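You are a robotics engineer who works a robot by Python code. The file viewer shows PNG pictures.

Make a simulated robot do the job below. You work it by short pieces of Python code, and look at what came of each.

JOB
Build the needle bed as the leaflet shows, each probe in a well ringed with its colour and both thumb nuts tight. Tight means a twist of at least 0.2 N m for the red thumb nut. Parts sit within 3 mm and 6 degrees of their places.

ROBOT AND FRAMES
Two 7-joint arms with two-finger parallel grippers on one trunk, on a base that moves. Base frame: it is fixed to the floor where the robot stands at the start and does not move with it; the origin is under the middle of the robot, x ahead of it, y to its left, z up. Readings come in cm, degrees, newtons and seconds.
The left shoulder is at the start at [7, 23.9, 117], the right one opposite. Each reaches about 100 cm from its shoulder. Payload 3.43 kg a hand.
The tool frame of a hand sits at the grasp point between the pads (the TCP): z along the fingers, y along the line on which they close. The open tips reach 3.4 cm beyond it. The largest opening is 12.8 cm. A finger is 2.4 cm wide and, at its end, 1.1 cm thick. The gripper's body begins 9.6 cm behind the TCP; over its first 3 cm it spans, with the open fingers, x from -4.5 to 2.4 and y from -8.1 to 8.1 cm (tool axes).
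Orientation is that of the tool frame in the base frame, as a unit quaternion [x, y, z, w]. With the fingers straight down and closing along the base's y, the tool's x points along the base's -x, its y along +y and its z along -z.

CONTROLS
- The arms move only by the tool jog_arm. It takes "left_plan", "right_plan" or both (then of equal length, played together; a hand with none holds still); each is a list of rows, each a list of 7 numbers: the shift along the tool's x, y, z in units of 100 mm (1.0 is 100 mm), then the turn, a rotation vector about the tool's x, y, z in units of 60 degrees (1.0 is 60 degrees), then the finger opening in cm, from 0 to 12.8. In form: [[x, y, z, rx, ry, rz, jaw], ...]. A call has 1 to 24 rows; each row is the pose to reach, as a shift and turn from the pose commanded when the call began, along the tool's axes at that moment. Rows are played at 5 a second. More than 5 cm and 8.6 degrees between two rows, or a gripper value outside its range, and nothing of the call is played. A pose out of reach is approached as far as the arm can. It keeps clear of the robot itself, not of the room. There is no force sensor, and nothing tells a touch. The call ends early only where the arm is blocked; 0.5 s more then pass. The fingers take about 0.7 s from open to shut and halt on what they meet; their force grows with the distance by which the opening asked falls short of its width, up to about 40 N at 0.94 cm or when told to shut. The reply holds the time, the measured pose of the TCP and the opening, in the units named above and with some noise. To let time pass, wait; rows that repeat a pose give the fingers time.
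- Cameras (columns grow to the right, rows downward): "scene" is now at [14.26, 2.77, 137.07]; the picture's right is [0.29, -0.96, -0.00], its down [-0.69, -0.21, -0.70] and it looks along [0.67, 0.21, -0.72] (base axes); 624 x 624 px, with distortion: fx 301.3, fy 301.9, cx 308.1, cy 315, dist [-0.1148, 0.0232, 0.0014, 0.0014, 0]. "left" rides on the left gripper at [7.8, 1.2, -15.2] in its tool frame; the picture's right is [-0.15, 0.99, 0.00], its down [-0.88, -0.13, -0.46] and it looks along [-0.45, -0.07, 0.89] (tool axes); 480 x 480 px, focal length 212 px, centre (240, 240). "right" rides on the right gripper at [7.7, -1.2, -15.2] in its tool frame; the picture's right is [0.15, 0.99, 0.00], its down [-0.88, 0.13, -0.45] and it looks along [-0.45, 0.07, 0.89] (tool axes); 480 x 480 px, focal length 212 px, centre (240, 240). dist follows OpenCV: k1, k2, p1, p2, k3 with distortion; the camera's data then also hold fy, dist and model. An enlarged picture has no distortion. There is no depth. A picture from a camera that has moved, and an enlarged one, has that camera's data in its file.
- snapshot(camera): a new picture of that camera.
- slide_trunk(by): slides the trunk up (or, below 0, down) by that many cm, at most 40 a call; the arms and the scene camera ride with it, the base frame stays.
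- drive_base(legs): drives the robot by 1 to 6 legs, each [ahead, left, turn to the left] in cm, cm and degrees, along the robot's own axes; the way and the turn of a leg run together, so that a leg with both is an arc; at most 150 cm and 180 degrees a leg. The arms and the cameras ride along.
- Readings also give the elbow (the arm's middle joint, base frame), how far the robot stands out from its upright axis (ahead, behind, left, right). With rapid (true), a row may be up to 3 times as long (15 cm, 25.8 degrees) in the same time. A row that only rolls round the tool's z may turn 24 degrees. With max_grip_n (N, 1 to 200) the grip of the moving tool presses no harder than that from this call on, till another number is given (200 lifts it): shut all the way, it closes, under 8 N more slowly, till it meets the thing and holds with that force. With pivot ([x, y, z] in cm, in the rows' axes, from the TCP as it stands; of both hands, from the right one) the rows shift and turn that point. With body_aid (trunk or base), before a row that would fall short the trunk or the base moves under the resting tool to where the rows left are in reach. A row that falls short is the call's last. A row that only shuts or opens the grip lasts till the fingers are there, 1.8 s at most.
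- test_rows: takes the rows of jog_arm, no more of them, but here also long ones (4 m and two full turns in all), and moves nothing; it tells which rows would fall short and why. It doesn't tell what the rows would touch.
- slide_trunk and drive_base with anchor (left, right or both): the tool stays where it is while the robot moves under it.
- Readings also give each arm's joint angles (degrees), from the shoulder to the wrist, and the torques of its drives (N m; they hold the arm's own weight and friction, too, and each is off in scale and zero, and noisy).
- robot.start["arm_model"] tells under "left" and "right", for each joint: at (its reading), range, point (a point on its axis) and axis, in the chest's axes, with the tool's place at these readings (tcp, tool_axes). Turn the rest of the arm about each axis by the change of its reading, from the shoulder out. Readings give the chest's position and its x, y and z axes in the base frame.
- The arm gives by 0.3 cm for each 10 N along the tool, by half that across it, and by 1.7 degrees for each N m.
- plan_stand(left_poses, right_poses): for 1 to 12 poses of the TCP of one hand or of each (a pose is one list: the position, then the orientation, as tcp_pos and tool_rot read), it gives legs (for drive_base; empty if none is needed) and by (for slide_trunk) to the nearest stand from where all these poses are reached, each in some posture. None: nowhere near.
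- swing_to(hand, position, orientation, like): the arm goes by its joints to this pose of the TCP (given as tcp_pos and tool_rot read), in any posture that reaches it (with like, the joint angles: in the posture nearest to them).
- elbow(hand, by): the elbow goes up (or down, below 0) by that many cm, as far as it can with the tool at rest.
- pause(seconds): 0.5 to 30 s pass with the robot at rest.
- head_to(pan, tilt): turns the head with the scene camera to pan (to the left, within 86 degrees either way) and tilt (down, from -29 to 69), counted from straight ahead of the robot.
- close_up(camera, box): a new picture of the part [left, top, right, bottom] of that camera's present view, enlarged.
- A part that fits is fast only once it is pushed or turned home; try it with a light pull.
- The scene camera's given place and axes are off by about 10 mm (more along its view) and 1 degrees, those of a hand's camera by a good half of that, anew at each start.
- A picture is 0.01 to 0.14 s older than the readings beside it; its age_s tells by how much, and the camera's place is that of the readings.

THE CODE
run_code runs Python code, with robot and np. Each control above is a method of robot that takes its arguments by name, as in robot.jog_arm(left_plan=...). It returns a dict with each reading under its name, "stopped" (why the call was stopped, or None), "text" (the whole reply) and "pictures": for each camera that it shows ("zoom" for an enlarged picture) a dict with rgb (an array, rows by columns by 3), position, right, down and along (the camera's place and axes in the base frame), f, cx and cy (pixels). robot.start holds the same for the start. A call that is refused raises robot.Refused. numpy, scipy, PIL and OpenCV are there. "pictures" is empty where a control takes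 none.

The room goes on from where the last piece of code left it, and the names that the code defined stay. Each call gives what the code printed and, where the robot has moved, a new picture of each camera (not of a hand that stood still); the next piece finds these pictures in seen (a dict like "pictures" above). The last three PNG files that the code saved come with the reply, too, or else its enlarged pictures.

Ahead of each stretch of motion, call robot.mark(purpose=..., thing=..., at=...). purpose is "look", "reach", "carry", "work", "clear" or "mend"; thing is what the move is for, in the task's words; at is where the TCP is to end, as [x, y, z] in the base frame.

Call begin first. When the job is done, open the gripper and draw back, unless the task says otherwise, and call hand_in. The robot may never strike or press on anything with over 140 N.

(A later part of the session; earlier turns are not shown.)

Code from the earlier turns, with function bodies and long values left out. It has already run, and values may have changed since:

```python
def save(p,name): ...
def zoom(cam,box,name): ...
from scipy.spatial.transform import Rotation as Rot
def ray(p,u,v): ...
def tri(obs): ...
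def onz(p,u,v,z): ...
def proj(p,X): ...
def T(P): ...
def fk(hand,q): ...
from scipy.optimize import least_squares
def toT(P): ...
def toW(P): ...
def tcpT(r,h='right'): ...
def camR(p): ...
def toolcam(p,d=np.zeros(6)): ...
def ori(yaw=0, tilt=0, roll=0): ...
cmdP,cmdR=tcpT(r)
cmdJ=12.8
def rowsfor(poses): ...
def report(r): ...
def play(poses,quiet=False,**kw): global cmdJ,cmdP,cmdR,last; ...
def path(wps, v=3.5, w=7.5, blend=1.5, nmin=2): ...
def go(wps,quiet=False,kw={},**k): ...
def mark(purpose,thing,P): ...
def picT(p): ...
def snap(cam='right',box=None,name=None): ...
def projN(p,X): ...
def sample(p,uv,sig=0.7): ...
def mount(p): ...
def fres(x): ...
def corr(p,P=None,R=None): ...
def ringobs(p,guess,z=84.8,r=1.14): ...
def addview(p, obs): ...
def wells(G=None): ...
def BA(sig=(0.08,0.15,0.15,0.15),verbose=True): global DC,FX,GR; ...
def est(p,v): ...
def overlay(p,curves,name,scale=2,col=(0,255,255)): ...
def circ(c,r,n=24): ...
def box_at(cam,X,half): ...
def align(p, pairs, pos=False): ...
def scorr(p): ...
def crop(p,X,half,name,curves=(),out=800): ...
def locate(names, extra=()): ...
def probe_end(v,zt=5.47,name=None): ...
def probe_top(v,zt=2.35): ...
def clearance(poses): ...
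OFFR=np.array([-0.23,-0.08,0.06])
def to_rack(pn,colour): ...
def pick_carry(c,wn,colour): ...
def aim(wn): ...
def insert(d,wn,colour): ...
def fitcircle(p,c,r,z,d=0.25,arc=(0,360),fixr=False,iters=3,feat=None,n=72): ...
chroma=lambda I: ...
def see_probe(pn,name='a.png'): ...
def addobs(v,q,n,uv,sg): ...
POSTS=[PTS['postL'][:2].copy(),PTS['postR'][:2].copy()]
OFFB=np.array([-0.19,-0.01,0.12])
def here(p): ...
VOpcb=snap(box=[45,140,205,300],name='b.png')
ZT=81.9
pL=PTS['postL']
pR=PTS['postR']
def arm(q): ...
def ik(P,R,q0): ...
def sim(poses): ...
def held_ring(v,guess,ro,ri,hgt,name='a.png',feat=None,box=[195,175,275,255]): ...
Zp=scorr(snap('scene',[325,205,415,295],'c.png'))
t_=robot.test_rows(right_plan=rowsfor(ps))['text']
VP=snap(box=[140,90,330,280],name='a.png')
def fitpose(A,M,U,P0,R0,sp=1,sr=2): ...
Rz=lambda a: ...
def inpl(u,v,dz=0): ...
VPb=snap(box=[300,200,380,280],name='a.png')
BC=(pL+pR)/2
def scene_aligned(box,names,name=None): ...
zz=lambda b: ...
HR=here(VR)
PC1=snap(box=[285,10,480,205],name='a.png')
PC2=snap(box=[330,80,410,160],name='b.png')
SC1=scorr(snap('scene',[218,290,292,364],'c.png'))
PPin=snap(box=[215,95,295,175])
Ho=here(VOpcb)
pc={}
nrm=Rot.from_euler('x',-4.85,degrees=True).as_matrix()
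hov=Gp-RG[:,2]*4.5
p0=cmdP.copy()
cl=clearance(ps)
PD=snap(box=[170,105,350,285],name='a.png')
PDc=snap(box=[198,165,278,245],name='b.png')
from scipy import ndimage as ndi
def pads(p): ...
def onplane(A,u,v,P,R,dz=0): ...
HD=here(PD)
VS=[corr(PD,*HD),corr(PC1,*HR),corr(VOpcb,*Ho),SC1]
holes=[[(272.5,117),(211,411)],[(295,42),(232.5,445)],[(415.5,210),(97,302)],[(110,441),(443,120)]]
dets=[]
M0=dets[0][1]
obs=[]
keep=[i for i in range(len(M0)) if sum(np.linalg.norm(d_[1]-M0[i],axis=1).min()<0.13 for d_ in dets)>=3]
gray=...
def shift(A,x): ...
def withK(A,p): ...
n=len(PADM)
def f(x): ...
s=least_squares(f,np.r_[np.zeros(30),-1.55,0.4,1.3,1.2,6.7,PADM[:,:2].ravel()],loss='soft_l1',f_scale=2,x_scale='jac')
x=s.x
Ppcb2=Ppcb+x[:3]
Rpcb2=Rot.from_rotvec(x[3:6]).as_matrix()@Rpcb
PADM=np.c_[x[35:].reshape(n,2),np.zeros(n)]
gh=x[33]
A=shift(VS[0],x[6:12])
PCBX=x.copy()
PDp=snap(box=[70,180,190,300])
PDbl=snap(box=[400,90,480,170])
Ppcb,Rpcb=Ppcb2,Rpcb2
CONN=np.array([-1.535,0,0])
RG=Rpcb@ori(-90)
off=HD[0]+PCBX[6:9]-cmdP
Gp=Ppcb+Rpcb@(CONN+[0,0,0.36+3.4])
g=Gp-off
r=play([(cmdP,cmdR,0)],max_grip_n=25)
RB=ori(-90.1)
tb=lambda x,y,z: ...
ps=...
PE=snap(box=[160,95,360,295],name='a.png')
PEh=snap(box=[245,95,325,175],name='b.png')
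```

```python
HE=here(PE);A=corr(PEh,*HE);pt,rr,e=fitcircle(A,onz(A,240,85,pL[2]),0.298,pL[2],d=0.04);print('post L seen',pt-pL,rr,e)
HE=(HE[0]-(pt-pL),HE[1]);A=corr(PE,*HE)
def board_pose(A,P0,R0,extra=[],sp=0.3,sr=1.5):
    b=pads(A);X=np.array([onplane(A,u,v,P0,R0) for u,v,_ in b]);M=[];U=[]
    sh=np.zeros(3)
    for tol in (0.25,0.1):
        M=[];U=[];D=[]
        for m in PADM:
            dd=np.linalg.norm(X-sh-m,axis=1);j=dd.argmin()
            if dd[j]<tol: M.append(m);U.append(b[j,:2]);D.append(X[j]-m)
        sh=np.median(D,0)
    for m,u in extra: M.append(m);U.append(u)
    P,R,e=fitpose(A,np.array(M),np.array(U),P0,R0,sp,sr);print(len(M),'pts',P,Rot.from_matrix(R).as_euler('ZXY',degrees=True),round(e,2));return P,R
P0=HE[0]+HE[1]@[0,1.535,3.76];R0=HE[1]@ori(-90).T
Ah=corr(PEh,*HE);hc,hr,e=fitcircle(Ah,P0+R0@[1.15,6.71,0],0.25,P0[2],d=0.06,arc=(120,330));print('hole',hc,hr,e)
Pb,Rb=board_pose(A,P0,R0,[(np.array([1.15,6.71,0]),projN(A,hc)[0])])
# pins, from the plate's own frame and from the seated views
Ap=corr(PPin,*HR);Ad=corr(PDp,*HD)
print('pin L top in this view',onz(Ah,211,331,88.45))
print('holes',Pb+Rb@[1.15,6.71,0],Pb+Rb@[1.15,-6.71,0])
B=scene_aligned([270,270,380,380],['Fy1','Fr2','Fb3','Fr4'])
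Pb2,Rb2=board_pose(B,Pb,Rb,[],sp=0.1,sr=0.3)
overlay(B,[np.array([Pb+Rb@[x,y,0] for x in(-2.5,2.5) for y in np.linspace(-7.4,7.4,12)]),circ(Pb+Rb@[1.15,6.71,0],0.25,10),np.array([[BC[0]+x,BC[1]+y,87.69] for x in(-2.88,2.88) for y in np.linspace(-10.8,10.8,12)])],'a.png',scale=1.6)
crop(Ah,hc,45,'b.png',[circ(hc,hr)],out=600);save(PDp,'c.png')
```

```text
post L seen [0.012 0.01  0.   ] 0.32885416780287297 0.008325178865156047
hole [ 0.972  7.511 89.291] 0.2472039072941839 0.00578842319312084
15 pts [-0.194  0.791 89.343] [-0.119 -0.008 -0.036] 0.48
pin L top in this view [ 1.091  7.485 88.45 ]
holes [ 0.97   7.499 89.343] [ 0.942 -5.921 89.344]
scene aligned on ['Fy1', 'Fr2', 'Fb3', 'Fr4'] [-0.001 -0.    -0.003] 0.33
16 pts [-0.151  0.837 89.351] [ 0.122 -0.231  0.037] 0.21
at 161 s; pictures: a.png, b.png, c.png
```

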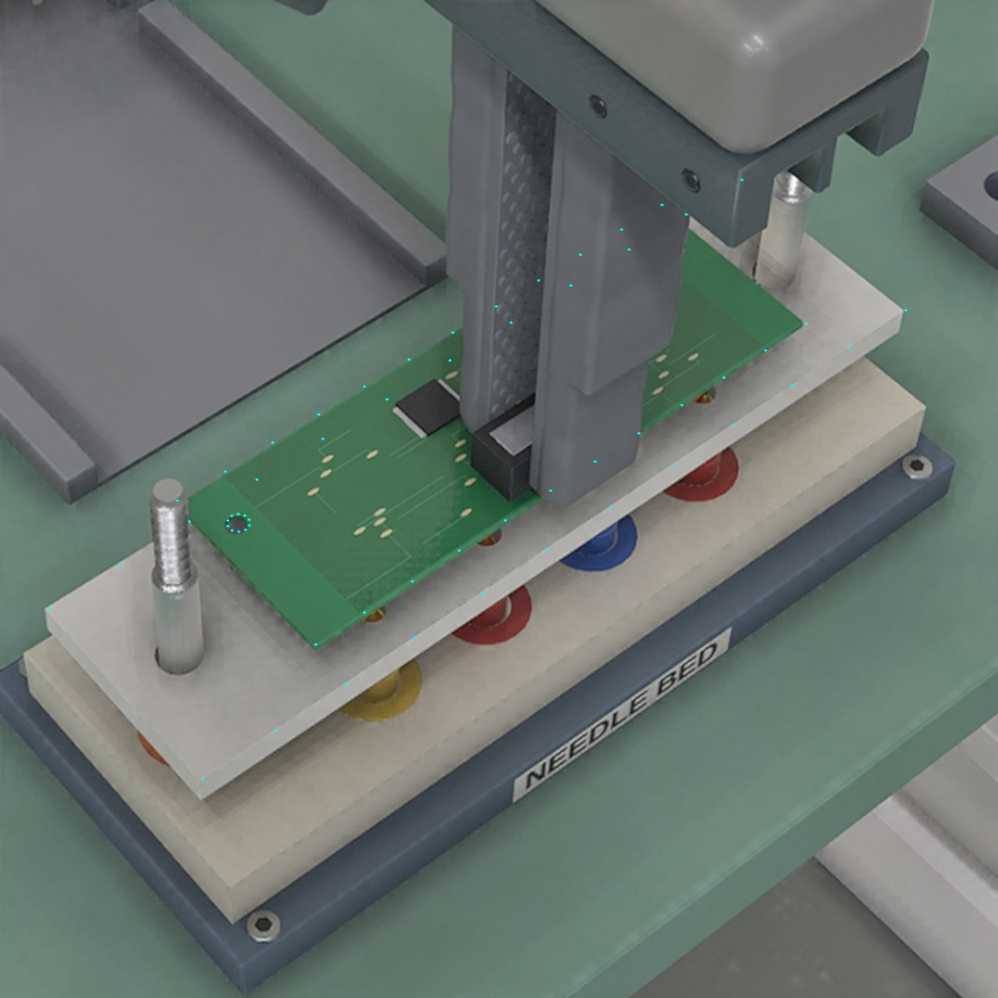

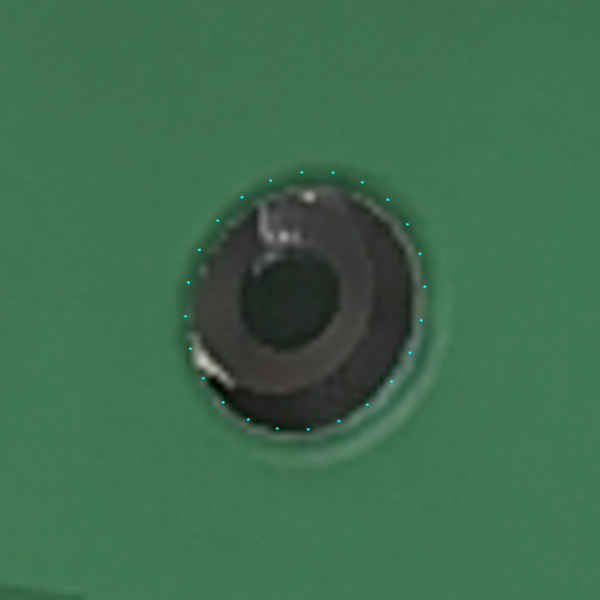

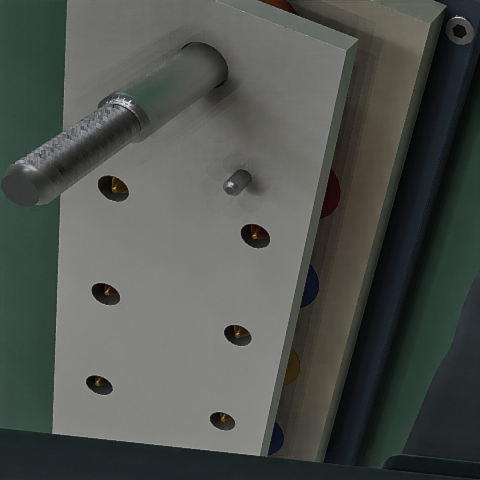

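```python
u=projN(Ah,hc)[0];hole=onz(Ah,u[0]+19/6.67,u[1]+27/6.67,89.33);pin=onz(Ah,u[0]-15/6.67,u[1],88.45);dd=(pin-hole)[:2];print(hole,pin,dd)
assert np.abs(dd).max()<0.15
xy=cmdP[:2]+dd;z0=cmdP[2];zz=lambda b:z0+(b-89.17)
r=play([(np.r_[xy,zz(b)],RB,0) for b in (88.85,88.55,88.3,88.0,87.75,87.55)])
PF=snap(box=[160,95,360,295],name='a.png');PFh=snap(box=[245,95,325,175],name='b.png')
HF=here(PF);P0=HF[0]+HF[1]@[0,1.535,3.76];board_pose(corr(PF,*HF),P0,HF[1]@ori(-90).T)
snap('scene',[270,270,380,380],'c.png');
```

```text
[ 1.015  7.468 89.33 ] [ 1.102  7.47  88.45 ] [0.087 0.002]
t 162.6 stop None tcp [-1.6    0.675 91.58 ] err [-0.212 -0.083  0.26 ] rot err [ 0.1   0.05 -0.03] w 1.3 elbow [-17. -30. 114.]
   q [76.7, 72.0, -79.0, 140.0, -94.0, 91.9, -21.9] tau [12.28, 1.85, 7.01, -0.1, 0.1, -0.38, 0.19]
14 pts [ 0.03   0.748 87.884] [-0.209 -0.012  0.101] 0.19
at 163 s; pictures: scene, right, a.png, b.png, c.png
```

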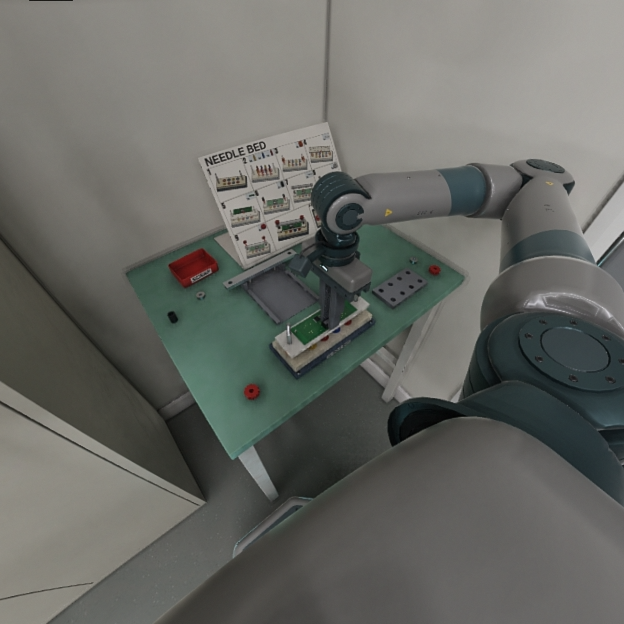

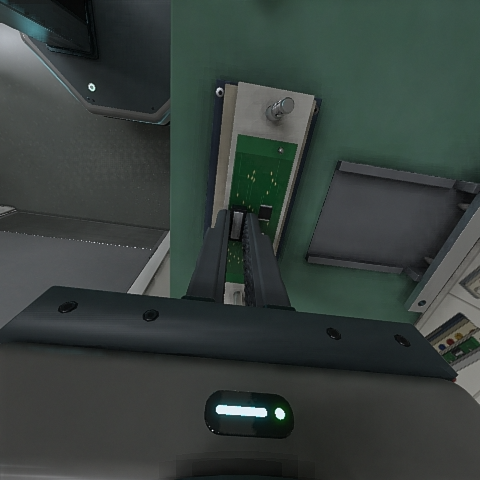

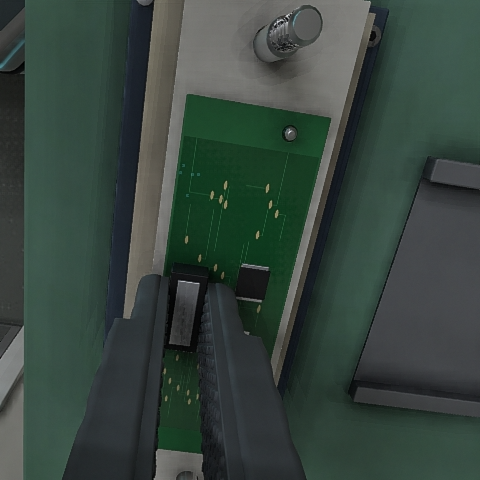

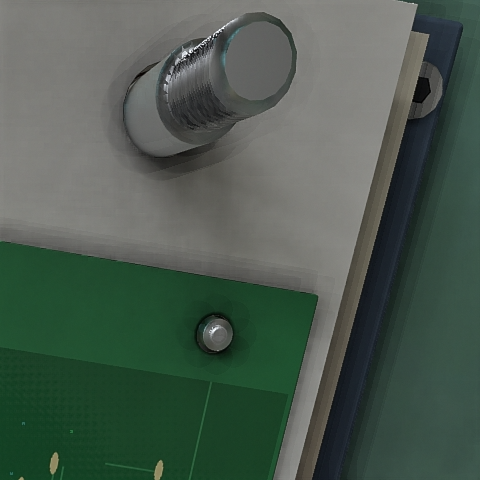

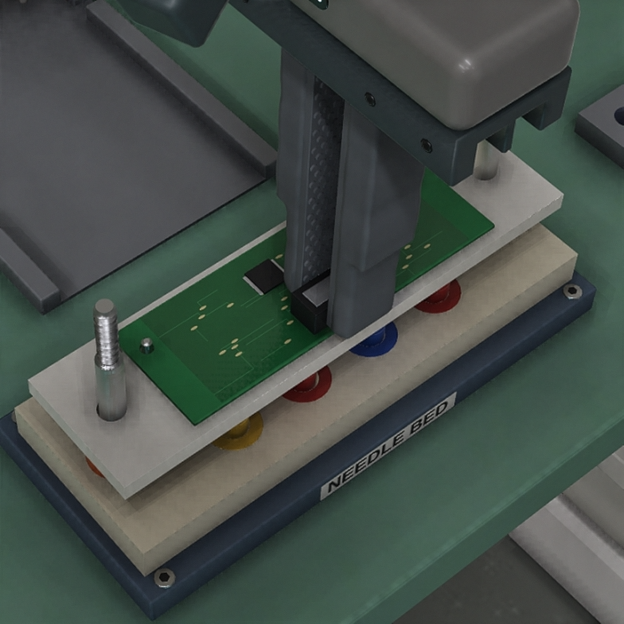

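```python
Ab=corr(PDbl,*HD);save(PDbl,'b.png')
sb=scorr(snap('scene',[150,280,220,350],'c.png'))
Hp=here(VP);Abr=corr(VPb,*Hp)
X,e=tri([(Abr,254,246),(Zp,177,128)]);print('black R',X,e)
c,ro,e=fitcircle(Abr,X,0.85,X[2],d=0.12,arc=(-100,80));ci,ri,ei=fitcircle(Abr,c,0.53,X[2],d=0.1);print(c,ro,e,ci,ri,ei)
BKL=onz(corr(picT(seen['right']) if False else PD,*HD),*((np.array([460,131])-[170,105])*480/180),X[2]);print('black L',BKL)
mark('clear','circuit board',cmdP+[0,0,4])
play([(cmdP+[0,0,0.12],cmdR,2.1)],quiet=True);p0=cmdP.copy()
mark('reach','black spacer',np.r_[BKL[:2],85.9])
ps=path([(np.r_[p0[:2],95],cmdR,2.1),([8,5,96],RB,2.6),(np.r_[BKL[:2]-[1,1],93.5],RB,3.2),(np.r_[BKL[:2],91.3]-OFFB,RB,3.2)],v=3.8,blend=1);cl=clearance(ps);print(cl);assert cl>0.5
play(ps)
VK=snap(box=[195,160,275,240],name='a.png')
snap('scene',[270,270,380,380],'b.png');
```

```text
black R [ 26.15 -33.09  84.53] [0.03, 0.03]
[ 26.166 -33.077  84.53 ] 0.8944425476162964 0.0025172876482786877 [ 26.175 -33.08   84.53 ] 0.5296495594114268 0.00247927234874179
black L [25.464 25.861 84.53 ]
5.16
t 167.2 stop None tcp [25.404 25.749 91.24 ] err [-0.25  -0.121  0.06 ] rot err [-0.05  0.1  -0.03] w 3.15 elbow [  7.  -3. 112.]
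   q [82.2, 22.3, -81.2, 85.6, -97.7, 95.2, -26.9] tau [29.47, 0.07, 9.7, 0.14, 0.28, 0.04, 0.17]
at 167 s; pictures: scene, right, c.png, a.png, b.png
```

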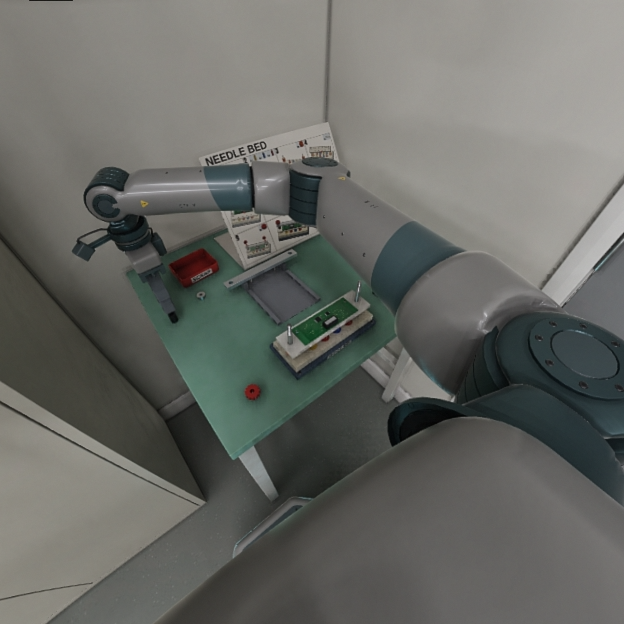

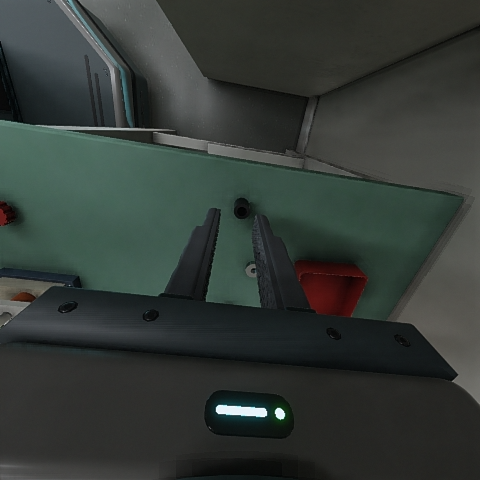

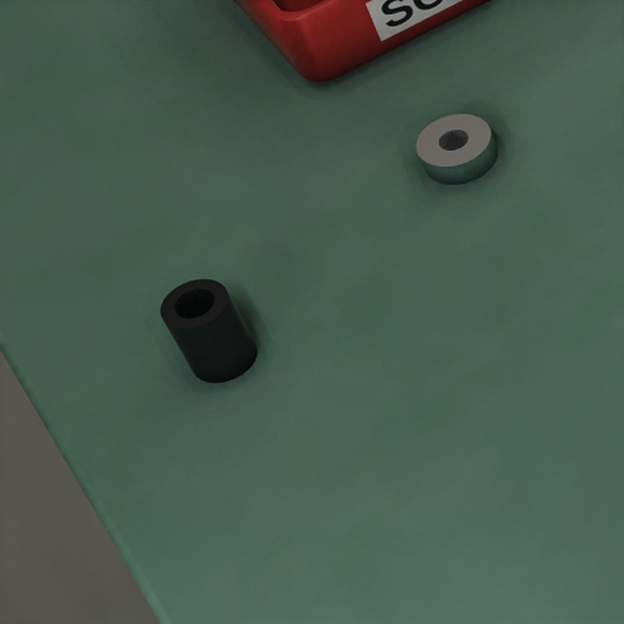

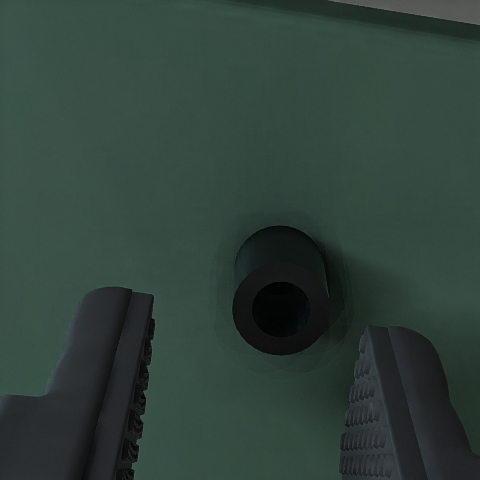

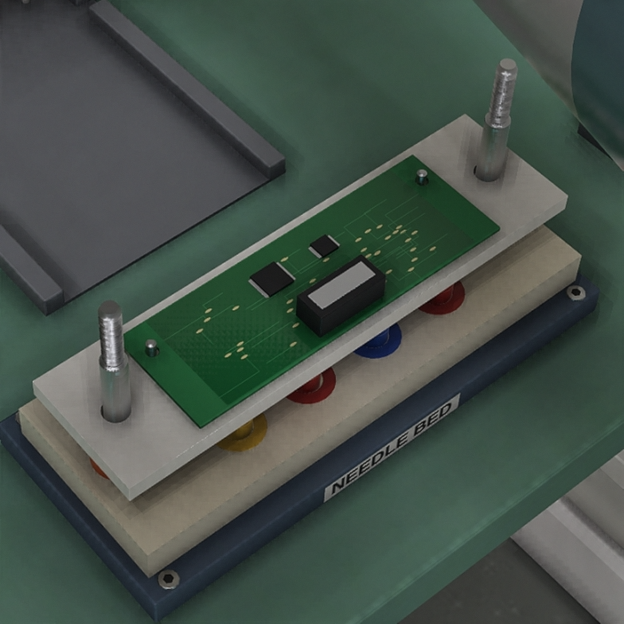

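```python
H=here(VK);A=corr(VK,*H)
X,e=tri([(A,281,309),(sb,194,303)]);print(X,e)
for z in (84.3,84.5,84.7):
    ci,ri,ei=fitcircle(A,onz(A,281,309,z),0.535,z,d=0.1);co,ro,eo=fitcircle(A,ci,0.9,z,d=0.08,arc=(-190,10));cb,_,eb=fitcircle(A,ci,ro,ZT,d=0.15,arc=(40,140),fixr=True);print(z,ci,round(ri,3),co,round(ro,3),cb)
ci,ri,ei=fitcircle(A,onz(A,281,309,84.5),0.535,84.5,d=0.1)
off=H[0]-cmdP;print(off)
g=np.r_[ci[:2],86.1]-off;mark('reach','black spacer',g+off)
play(path([(g+[0,0,3],RB,3.1),(g,RB,2.9)],v=2,blend=0.5),quiet=True)
r=play([(cmdP,cmdR,0)],max_grip_n=25)
assert 1.55<r['right_gripper_width']<1.9
h=np.r_[pL[:2],98.6]-OFFB;mark('carry','black spacer',np.r_[pL[:2],91.9])
go([(g+[0,0,3],RB,0),([7,14.5,99.6],RB,0),(h+[0,0,0.8],RB,0),(h,RB,0)],v=3.6,blend=1)
def blend_pose(p):
    P,R=here(p);return 0.5*P+0.5*(cmdP+OFFB+[0,-0.02,0.02]),R
v=dict(est=blend_pose(snap()));print(v['est'][0]-cmdP)
ci,co,cb,A=held_ring(v,[0,0,1.6],0.9,0.535,2.6,box=[195,165,275,245]);print(ci-pL,cb-pL)
crop(A,ci-[0,0,3],170,'a.png',[circ(ci,0.535),circ(cb,0.9),circ(np.r_[pL[:2],90.7],0.5),circ(np.r_[pL[:2],87.69],0.53)],out=800)
Zs=scorr(snap('scene',box_at('scene',pL,30)));crop(Zs,pL,150,'b.png',[circ(cb,0.9),circ(pL,0.3,12),circ(pL-[0,0,2.9],0.5,12)],out=700)
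```

```text
[25.95 25.79 84.41] [0.05, 0.05]
84.3 [25.976 25.693 84.3  ] 0.533 [25.981 25.699 84.3  ] 0.898 [25.981 25.692 81.9  ]
84.5 [25.962 25.762 84.5  ] 0.529 [25.967 25.768 84.5  ] 0.89 [25.98  25.701 81.9  ]
84.7 [25.948 25.831 84.7  ] 0.524 [25.953 25.837 84.7  ] 0.882 [25.98 25.71 81.9 ]
[-0.228 -0.167  0.082]
t 169.4 stop None tcp [26.052 25.809 86.19 ] err [-0.138 -0.12   0.172] rot err [ 0.06  0.15 -0.08] w 1.66 elbow [  7.  -2. 110.]
   q [78.6, 21.6, -83.0, 83.0, -100.9, 91.4, -28.7] tau [30.28, -1.13, 9.11, 0.01, 0.32, 0.11, 0.19]
t 172.3 stop None tcp [-0.135  9.936 98.69 ] err [-0.201 -0.034  0.21 ] rot err [-0.14  0.31  0.07] w 1.64 elbow [ -6. -23. 116.]
   q [85.3, 55.1, -74.0, 139.3, -82.4, 100.0, -4.8] tau [18.02, 1.11, 7.48, -1.56, 0.23, -0.03, 0.16]
[-0.146 -0.08   0.146]
hole [-0.108  9.92  97.027] r 0.528 0.006 outer [-0.108  9.937 97.027] 0.0026 bottom [-0.1    9.822 94.427] 0.0047 in tool [ 0.035 -0.023  1.6  ]
[ 0.016 -0.04   3.437] [ 0.024 -0.137  0.837]
at 172 s; pictures: scene, right, a.png, b.png
```

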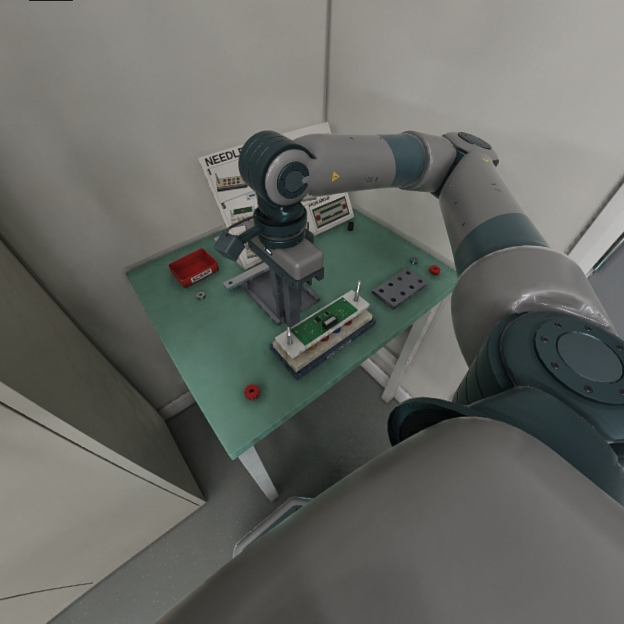

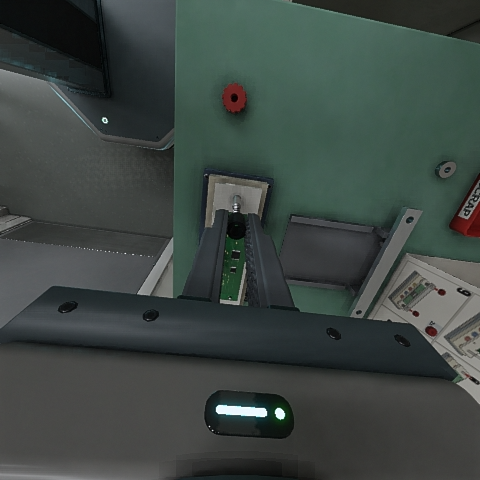

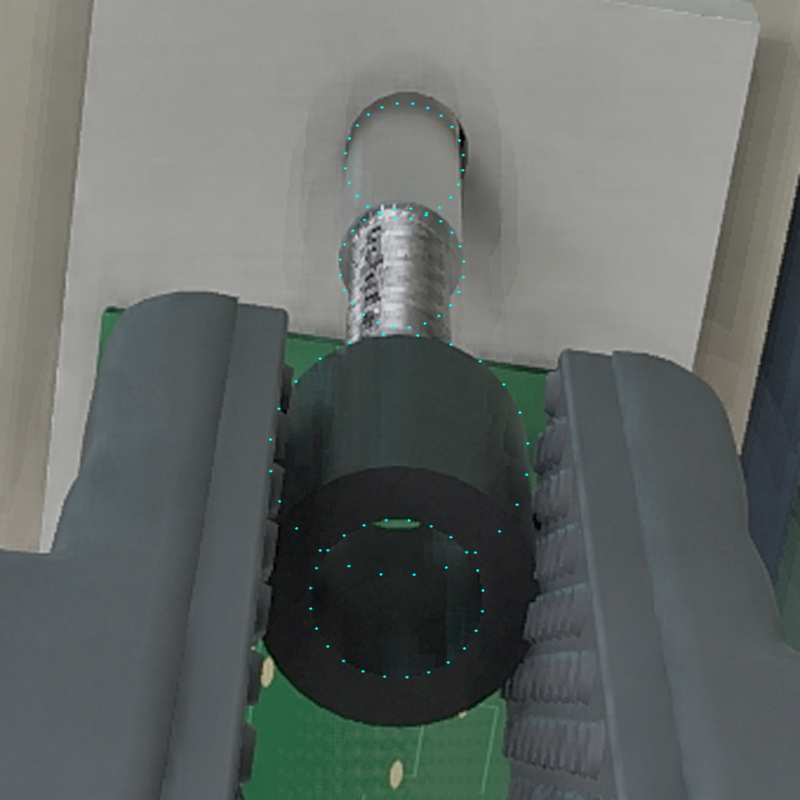

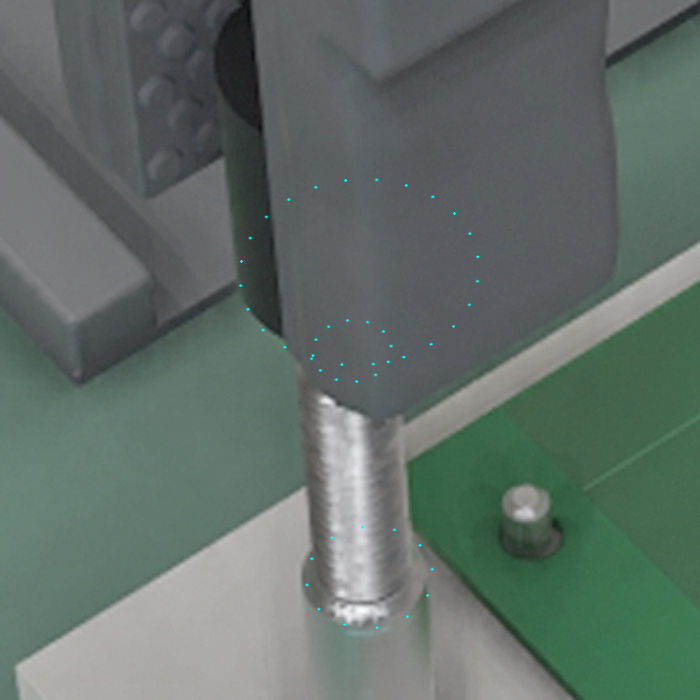

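```python
vK=v;KW=snap(box=[400,130,480,210]);KBar=snap(box=[320,190,450,320]);KN=snap(box=[195,58,275,138])
xy=cmdP[:2]+[-0.02,0.145]
r=play([(np.r_[xy,z],cmdR,0) for z in (98.1,97.6,96.8,95.8,95.1,94.6,93.8,92.8,92.1,91.6)])
print('seat',tcpT(r)[0][2])
snap('scene',box_at('scene',pL-[0,0,3],40),'b.png')
BKR=tri([(Abr,254,246),(Zp,177,128)])[0];BKR=onz(Abr,254,246,84.3);print(BKR)
for yaw,tilt in ((-90,0),(-60,0),(-45,0),(-30,0),(-45,8),(-45,12),(-60,10)):
    R=ori(yaw,tilt);G=np.r_[BKR[:2],83.3]-R[:,2]*2.8
    ps=path([([5,0,99],ori(-80),3),(G-R[:,2]*6,R,3),(G,R,3)]);q,e,pts=sim(ps)[-1]
    body=np.array([G+R@[x,y,z] for x in(-4.5,2.4) for y in(-7.5,7.5) for z in(-9.6,-13)])
    print(yaw,tilt,q.round(0),round(e,2),'elbow',pts[3].round(0),'wrist',pts[5].round(1),'body minY',body[:,1].min().round(1),'leaflet gap',(29.3+(body[:,2]-82)*0.55-body[:,0]).min().round(1))
```

```text
t 174.7 stop None tcp [-0.114  9.944 92.   ] err [-0.16 -0.17  0.4 ] rot err [0.01 0.26 0.07] w 1.64 elbow [ -7. -23. 113.]
   q [77.3, 55.5, -78.8, 140.0, -94.1, 95.9, -5.8] tau [16.58, 2.0, 6.23, -0.33, 0.3, 0.1, 0.17]
seat 91.99999999999999
[ 26.29  -33.191  84.3  ]
-90 0 [  78.   52.  -77.   37.  -97.   86. -105.] 0.0 elbow [ -5. -21. 112.] wrist [ 26.3 -33.2 109.7] body minY -37.7 leaflet gap 3.0
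-60 0 [  78.   52.  -77.   37.  -97.   86. -135.] 0.0 elbow [ -5. -21. 112.] wrist [ 26.3 -33.2 109.7] body minY -40.8 leaflet gap 1.8
-45 0 [  78.   52.  -77.   37.  -97.   86. -150.] 0.0 elbow [ -5. -21. 112.] wrist [ 26.3 -33.2 109.7] body minY -41.7 leaflet gap 2.1
-30 0 [  78.   52.  -77.   37.  -97.   86. -165.] 0.0 elbow [ -5. -21. 112.] wrist [ 26.3 -33.2 109.7] body minY -41.9 leaflet gap 2.9
-45 8 [  76.   59.  -78.   55. -101.   80. -139.] 0.0 elbow [ -9. -25. 112.] wrist [ 23.7 -30.6 109.4] body minY -40.4 leaflet gap 3.6
-45 12 [  75.   62.  -79.   61. -104.   77. -134.] 0.0 elbow [-11. -26. 112.] wrist [ 22.4 -29.3 109.1] body minY -39.8 leaflet gap 4.3
-60 10 [  76.   59.  -79.   57. -104.   80. -121.] 0.0 elbow [ -9. -25. 112.] wrist [ 24.  -29.2 109.3] body minY -38.9 leaflet gap 3.2
at 175 s; pictures: scene, right, b.png
```

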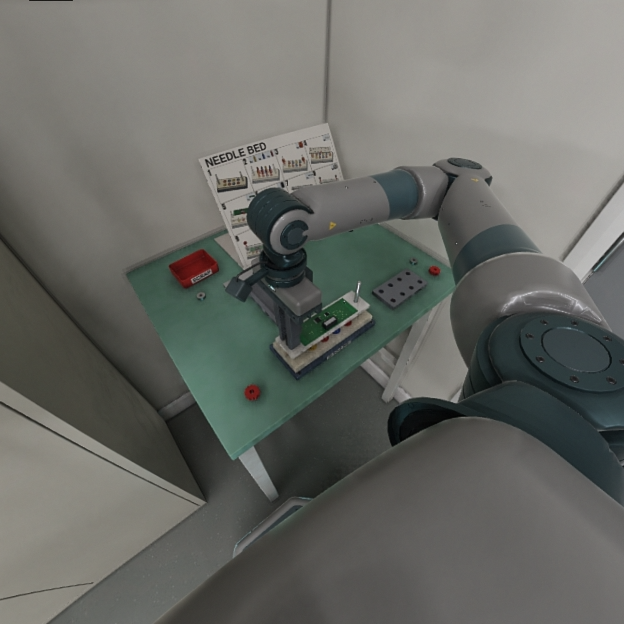

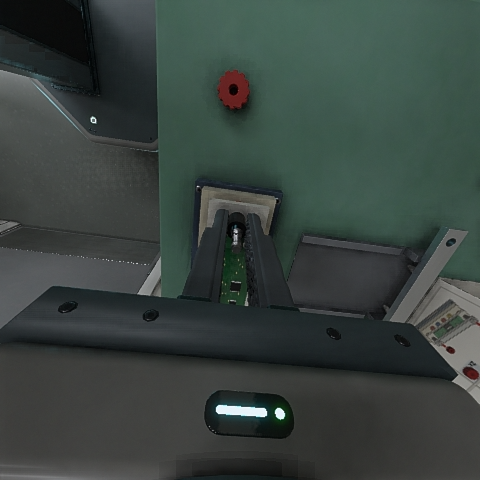

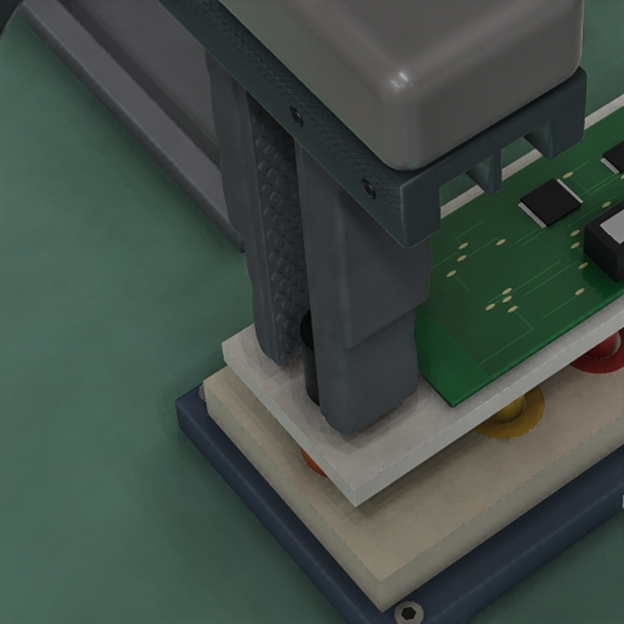

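```python
print('leaflet edge',onz(Abr,447,0,82.0),onz(Abr,348,410,82.0))
mark('clear','black spacer',np.r_[pL[:2],98.5])
play([(cmdP+[0,0,0.2],cmdR,2.5)],quiet=True);p0=cmdP.copy()
mark('reach','second black spacer',np.r_[BKR[:2],86.1])
ps=path([(np.r_[p0[:2],98.6],cmdR,2.6),([8,0,99.3],RB,2.7),(np.r_[BKR[:2]+[-1.5,2],94],RB,2.7),(np.r_[BKR[:2],91.3]-OFFR,RB,2.7)],v=4,blend=1);cl=clearance(ps);print(cl,len(ps));assert cl>0.4
t_=robot.test_rows(right_plan=rowsfor(ps))['text'];assert 'every row' in t_
play(ps)
VK2=snap(box=[195,160,275,240],name='a.png');VK2full=snap()
snap('scene',[310,150,410,250],'b.png');
```

```text
leaflet edge [ 30.432 -29.027  82.   ] [ 30.503 -38.911  82.   ]
-0.5 17
Traceback (most recent call last):
  File "code66", line 5, in <module>
    ps=path([(np.r_[p0[:2],98.6],cmdR,2.6),([8,0,99.3],RB,2.7),(np.r_[BKR[:2]+[-1.5,2],94],RB,2.7),(np.r_[BKR[:2],91.3]-OFFR,RB,2.7)],v=4,blend=1);cl=clearance(ps);print(cl,len(ps));assert cl>0.4
                                                                                                                                                                                             ^^^^^^
AssertionError
at 176 s; pictures: scene, right
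```

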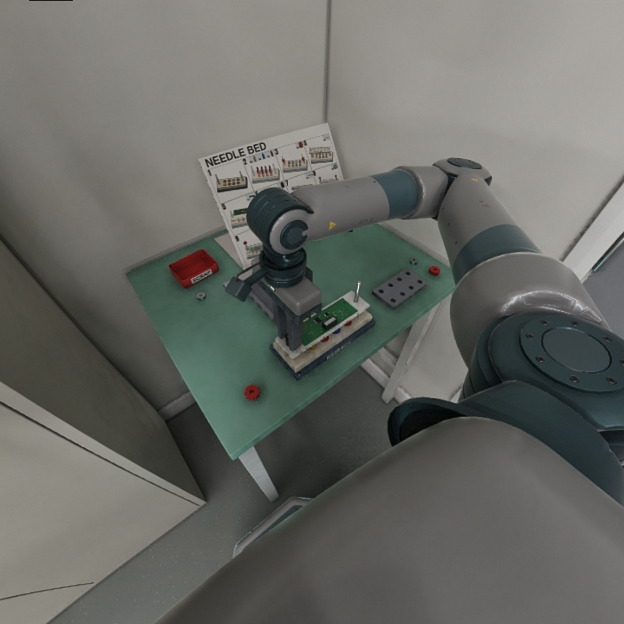

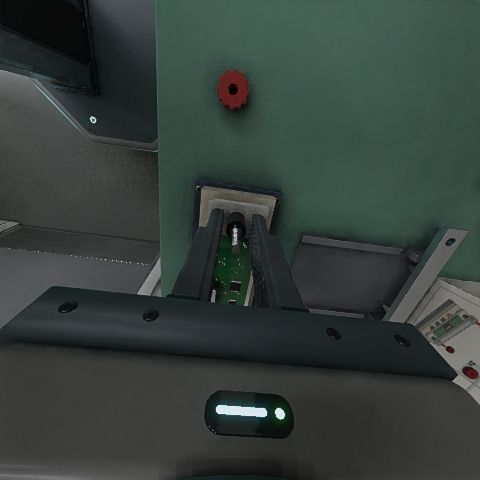

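```python
def clearance(poses):
    m=99
    seq=[(cmdP,cmdR,cmdJ)]+list(poses)
    for (P0,R0,j0),(P1,R1_,j1) in zip(seq,seq[1:]):
        for a in (0.2,0.4,0.6,0.8,1):
            P=P0+(P1-P0)*a+[-0.17,-0.03,0.1];R=R1_;j=max(j0+(j1-j0)*a,1.2)
            for po in POSTS:
                for z in np.arange(85.15,93.6,0.7):
                    q=R.T@(np.r_[po,z]-P);th_=1.15 if q[2]>0.5 else 2.2
                    d=np.linalg.norm([max(abs(q[0])-1.25,0),max(abs(q[1])-j/2-th_,j/2-abs(q[1]),0),max(q[2]-3.4,0)])-0.5;m=min(m,d)
    return round(m,2)
ps=path([(np.r_[p0[:2],99.2],cmdR,2.6),([8,0,99.3],RB,2.7),(np.r_[BKR[:2]+[-1.5,2],94],RB,2.8),(np.r_[BKR[:2],91.3]-OFFR,RB,2.8)],v=3.8,blend=1);cl=clearance(ps);print(cl,len(ps));assert cl>0.4
t_=robot.test_rows(right_plan=rowsfor(ps))['text'];assert 'every row' in t_
play(ps)
VK2=snap(box=[195,160,275,240],name='a.png');VK2full=snap()
snap('scene',[310,150,410,250],'b.png');
```

```text
0.75 18
t 180.7 stop None tcp [ 26.463 -33.18   91.46 ] err [-0.057 -0.069  0.22 ] rot err [0.06 0.15 0.07] w 2.78 elbow [ -6. -22. 114.]
   q [82.2, 54.1, -75.2, 41.2, -99.3, 92.2, -103.0] tau [25.04, 3.25, 6.42, 0.58, 0.31, 0.14, 0.22]
at 181 s; pictures: scene, right, a.png, b.png
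```

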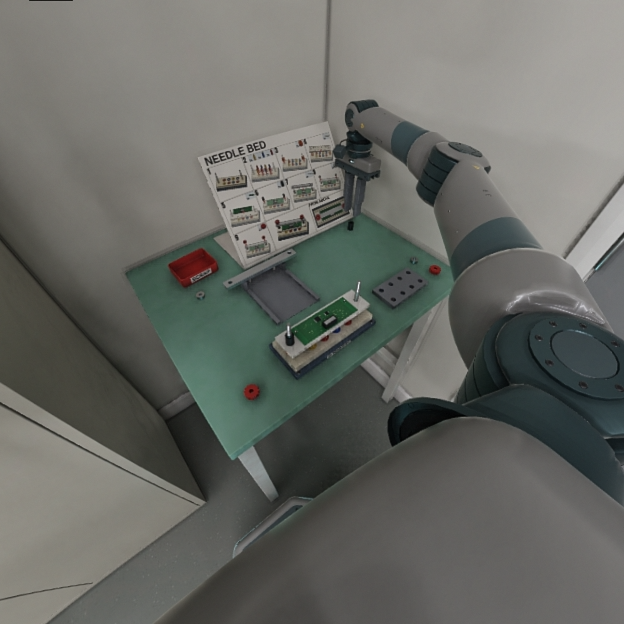

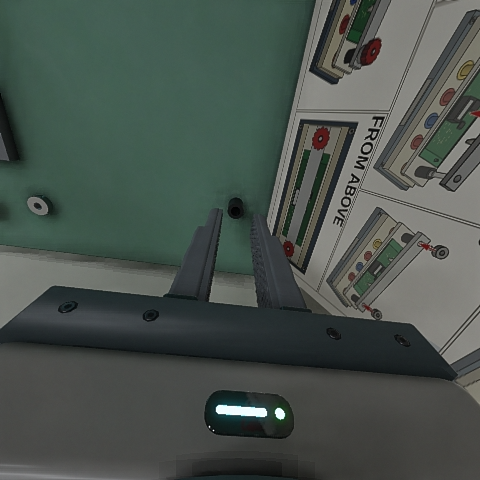

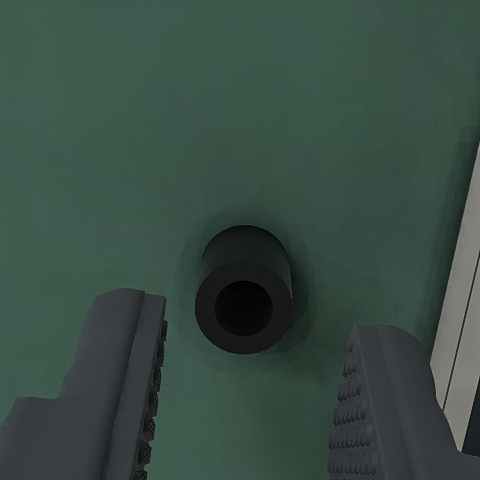

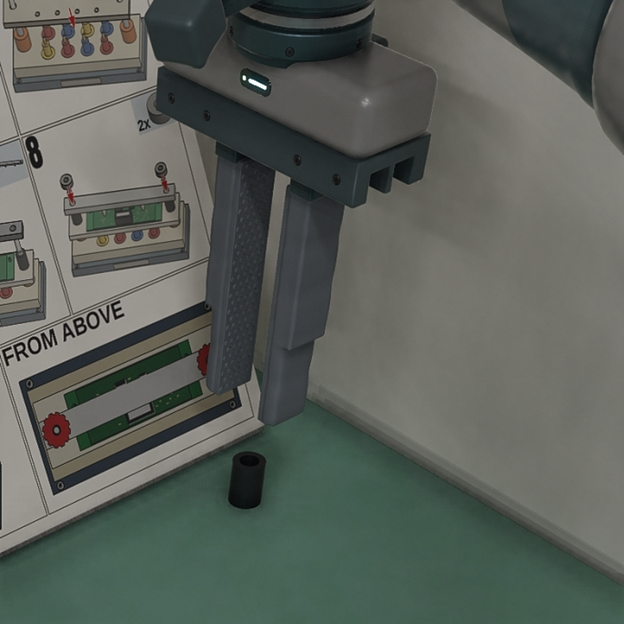

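```python
H=here(VK2);A=corr(VK2,*H);HK2=H
KW2=snap(box=[0,165,80,245]);snap(box=[330,170,470,310],name='c.png')
ci,ri,ei=fitcircle(A,onz(A,244,308,84.3),0.535,84.3,d=0.1);co,ro,eo=fitcircle(A,ci,0.9,84.3,d=0.08,arc=(-190,10));print(ci,ri,co,ro)
off=H[0]-cmdP;print(off)
g=np.r_[co[:2],86.1]-off;mark('reach','second black spacer',g+off)
play(path([(g+[0,0,3],RB,2.8),(g,RB,2.7)],v=2,blend=0.5),quiet=True)
r=play([(cmdP,cmdR,0)],max_grip_n=25)
assert 1.55<r['right_gripper_width']<1.9
h=np.r_[pR[:2],98.6]-OFFB;mark('carry','second black spacer',np.r_[pR[:2],91.9])
go([(g+[-0.3,0,3],RB,0),([6,-14,99.6],RB,0),(h+[0,0,0.8],RB,0),(h,RB,0)],v=3.6,blend=1)
v=dict(est=blend_pose(snap()));print(v['est'][0]-cmdP)
ci,co,cb,A=held_ring(v,[0,0,1.8],0.9,0.535,2.4,box=[195,165,275,245]);print(ci-pR,cb-pR)
crop(A,ci-[0,0,3],170,'a.png',[circ(ci,0.535),circ(cb,0.9),circ(np.r_[pR[:2],90.7],0.5),circ(np.r_[pR[:2],87.69],0.53)],out=800)
Zs=scorr(snap('scene',box_at('scene',pR,30)));crop(Zs,pR,150,'b.png',[circ(cb,0.9),circ(pR,0.3,12),circ(pR-[0,0,2.85],0.5,12)],out=700)
```

```text
[ 26.329 -33.323  84.3  ] 0.5364195313293163 [ 26.333 -33.316  84.3  ] 0.9043428983102255
[-0.061 -0.091  0.135]
t 182.9 stop None tcp [ 26.287 -33.199  86.07 ] err [-0.106  0.025  0.105] rot err [0.   0.   0.07] w 1.65 elbow [ -6. -22. 112.]
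   q [77.1, 53.7, -75.0, 40.6, -98.5, 87.1, -103.3] tau [23.95, 5.05, 6.27, 0.25, 0.24, -0.03, 0.18]
t 186.9 stop None tcp [-0.137 -8.586 98.57 ] err [-0.191 -0.13   0.09 ] rot err [0.   0.   0.07] w 1.65 elbow [-24. -32. 117.]
   q [78.4, 82.0, -68.6, 131.1, -84.8, 98.5, -40.3] tau [11.16, 3.75, 8.09, -1.79, 0.18, -0.06, 0.13]
[-0.155 -0.081  0.128]
hole [-0.103 -8.617 96.808] r 0.54 0.0057 outer [-0.099 -8.622 96.808] 0.0015 bottom [-0.093 -8.616 94.408] 0.0025 in tool [-0.077 -0.003  1.8  ]
[ 0.032 -0.15   3.292] [ 0.042 -0.15   0.892]
at 187 s; pictures: scene, right, c.png, a.png, b.png
```

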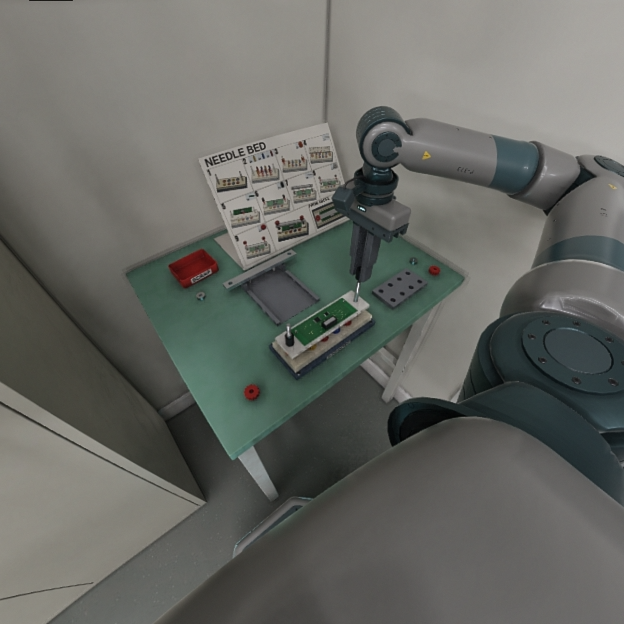

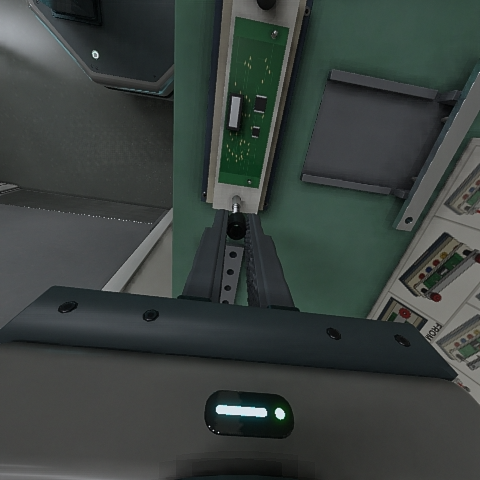

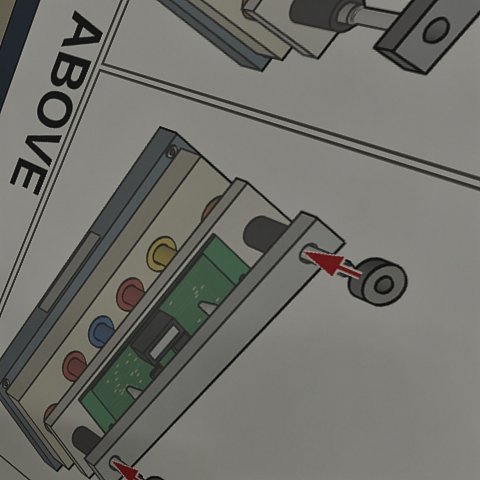

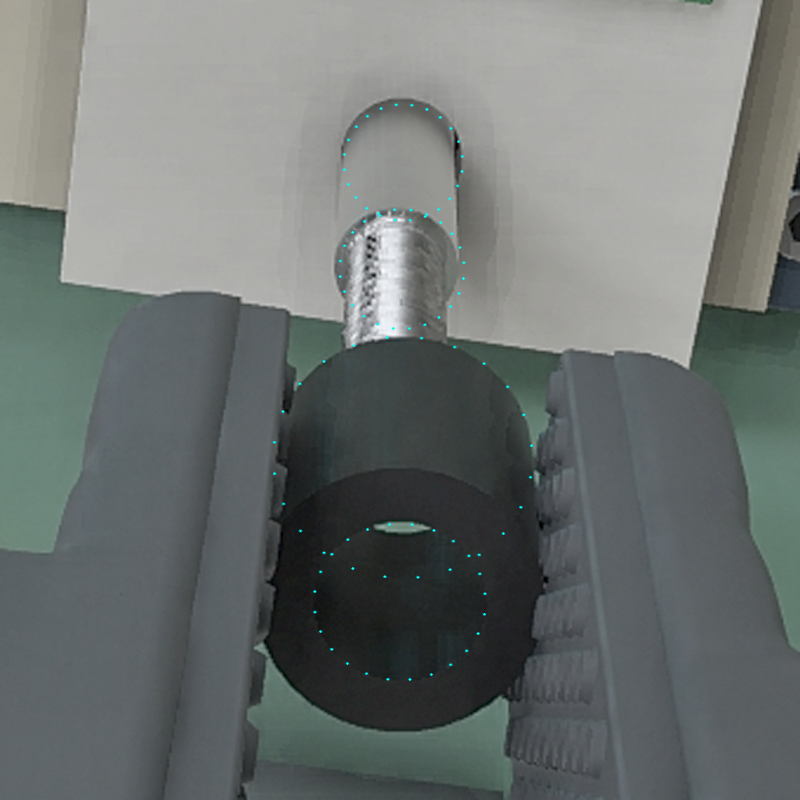

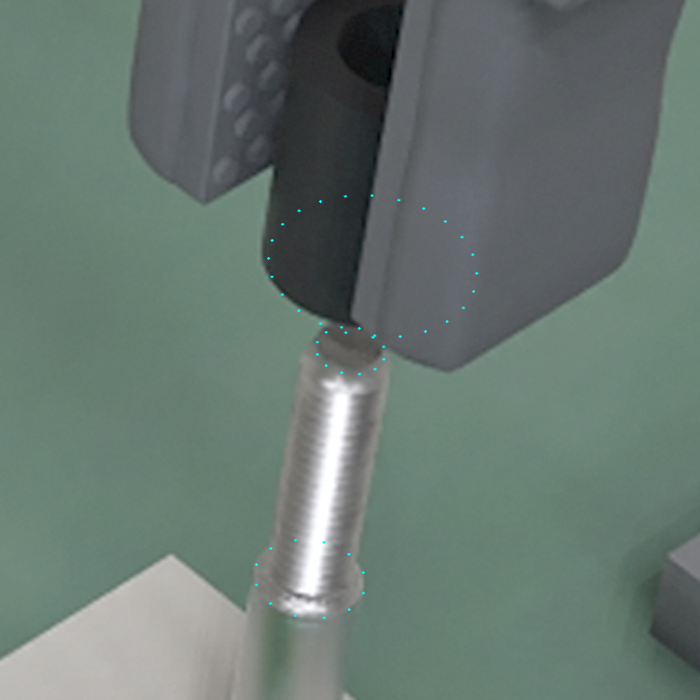

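```python
vK2=v;KBar2=snap(box=[310,60,480,230],name='a.png')
xy=cmdP[:2]+[-0.07,0.15]
r=play([(np.r_[xy,z],cmdR,0) for z in (98.1,97.6,96.8,95.8,95.1,94.6,93.8,92.8,92.1,91.6)])
print('seat',tcpT(r)[0][2])
SBar=scorr(snap('scene',[215,230,310,325],'b.png'));save(KBar,'c.png')
```

```text
t 189.2 stop None tcp [-0.129 -8.395 91.74 ] err [-0.114 -0.088  0.14 ] rot err [0.   0.   0.07] w 1.65 elbow [-25. -32. 116.]
   q [70.5, 82.4, -72.8, 131.7, -93.5, 90.0, -40.5] tau [10.83, 6.11, 8.41, -0.44, 0.41, -0.22, 0.16]
seat 91.73999999999998
at 189 s; pictures: scene, right, a.png, b.png, c.png
```

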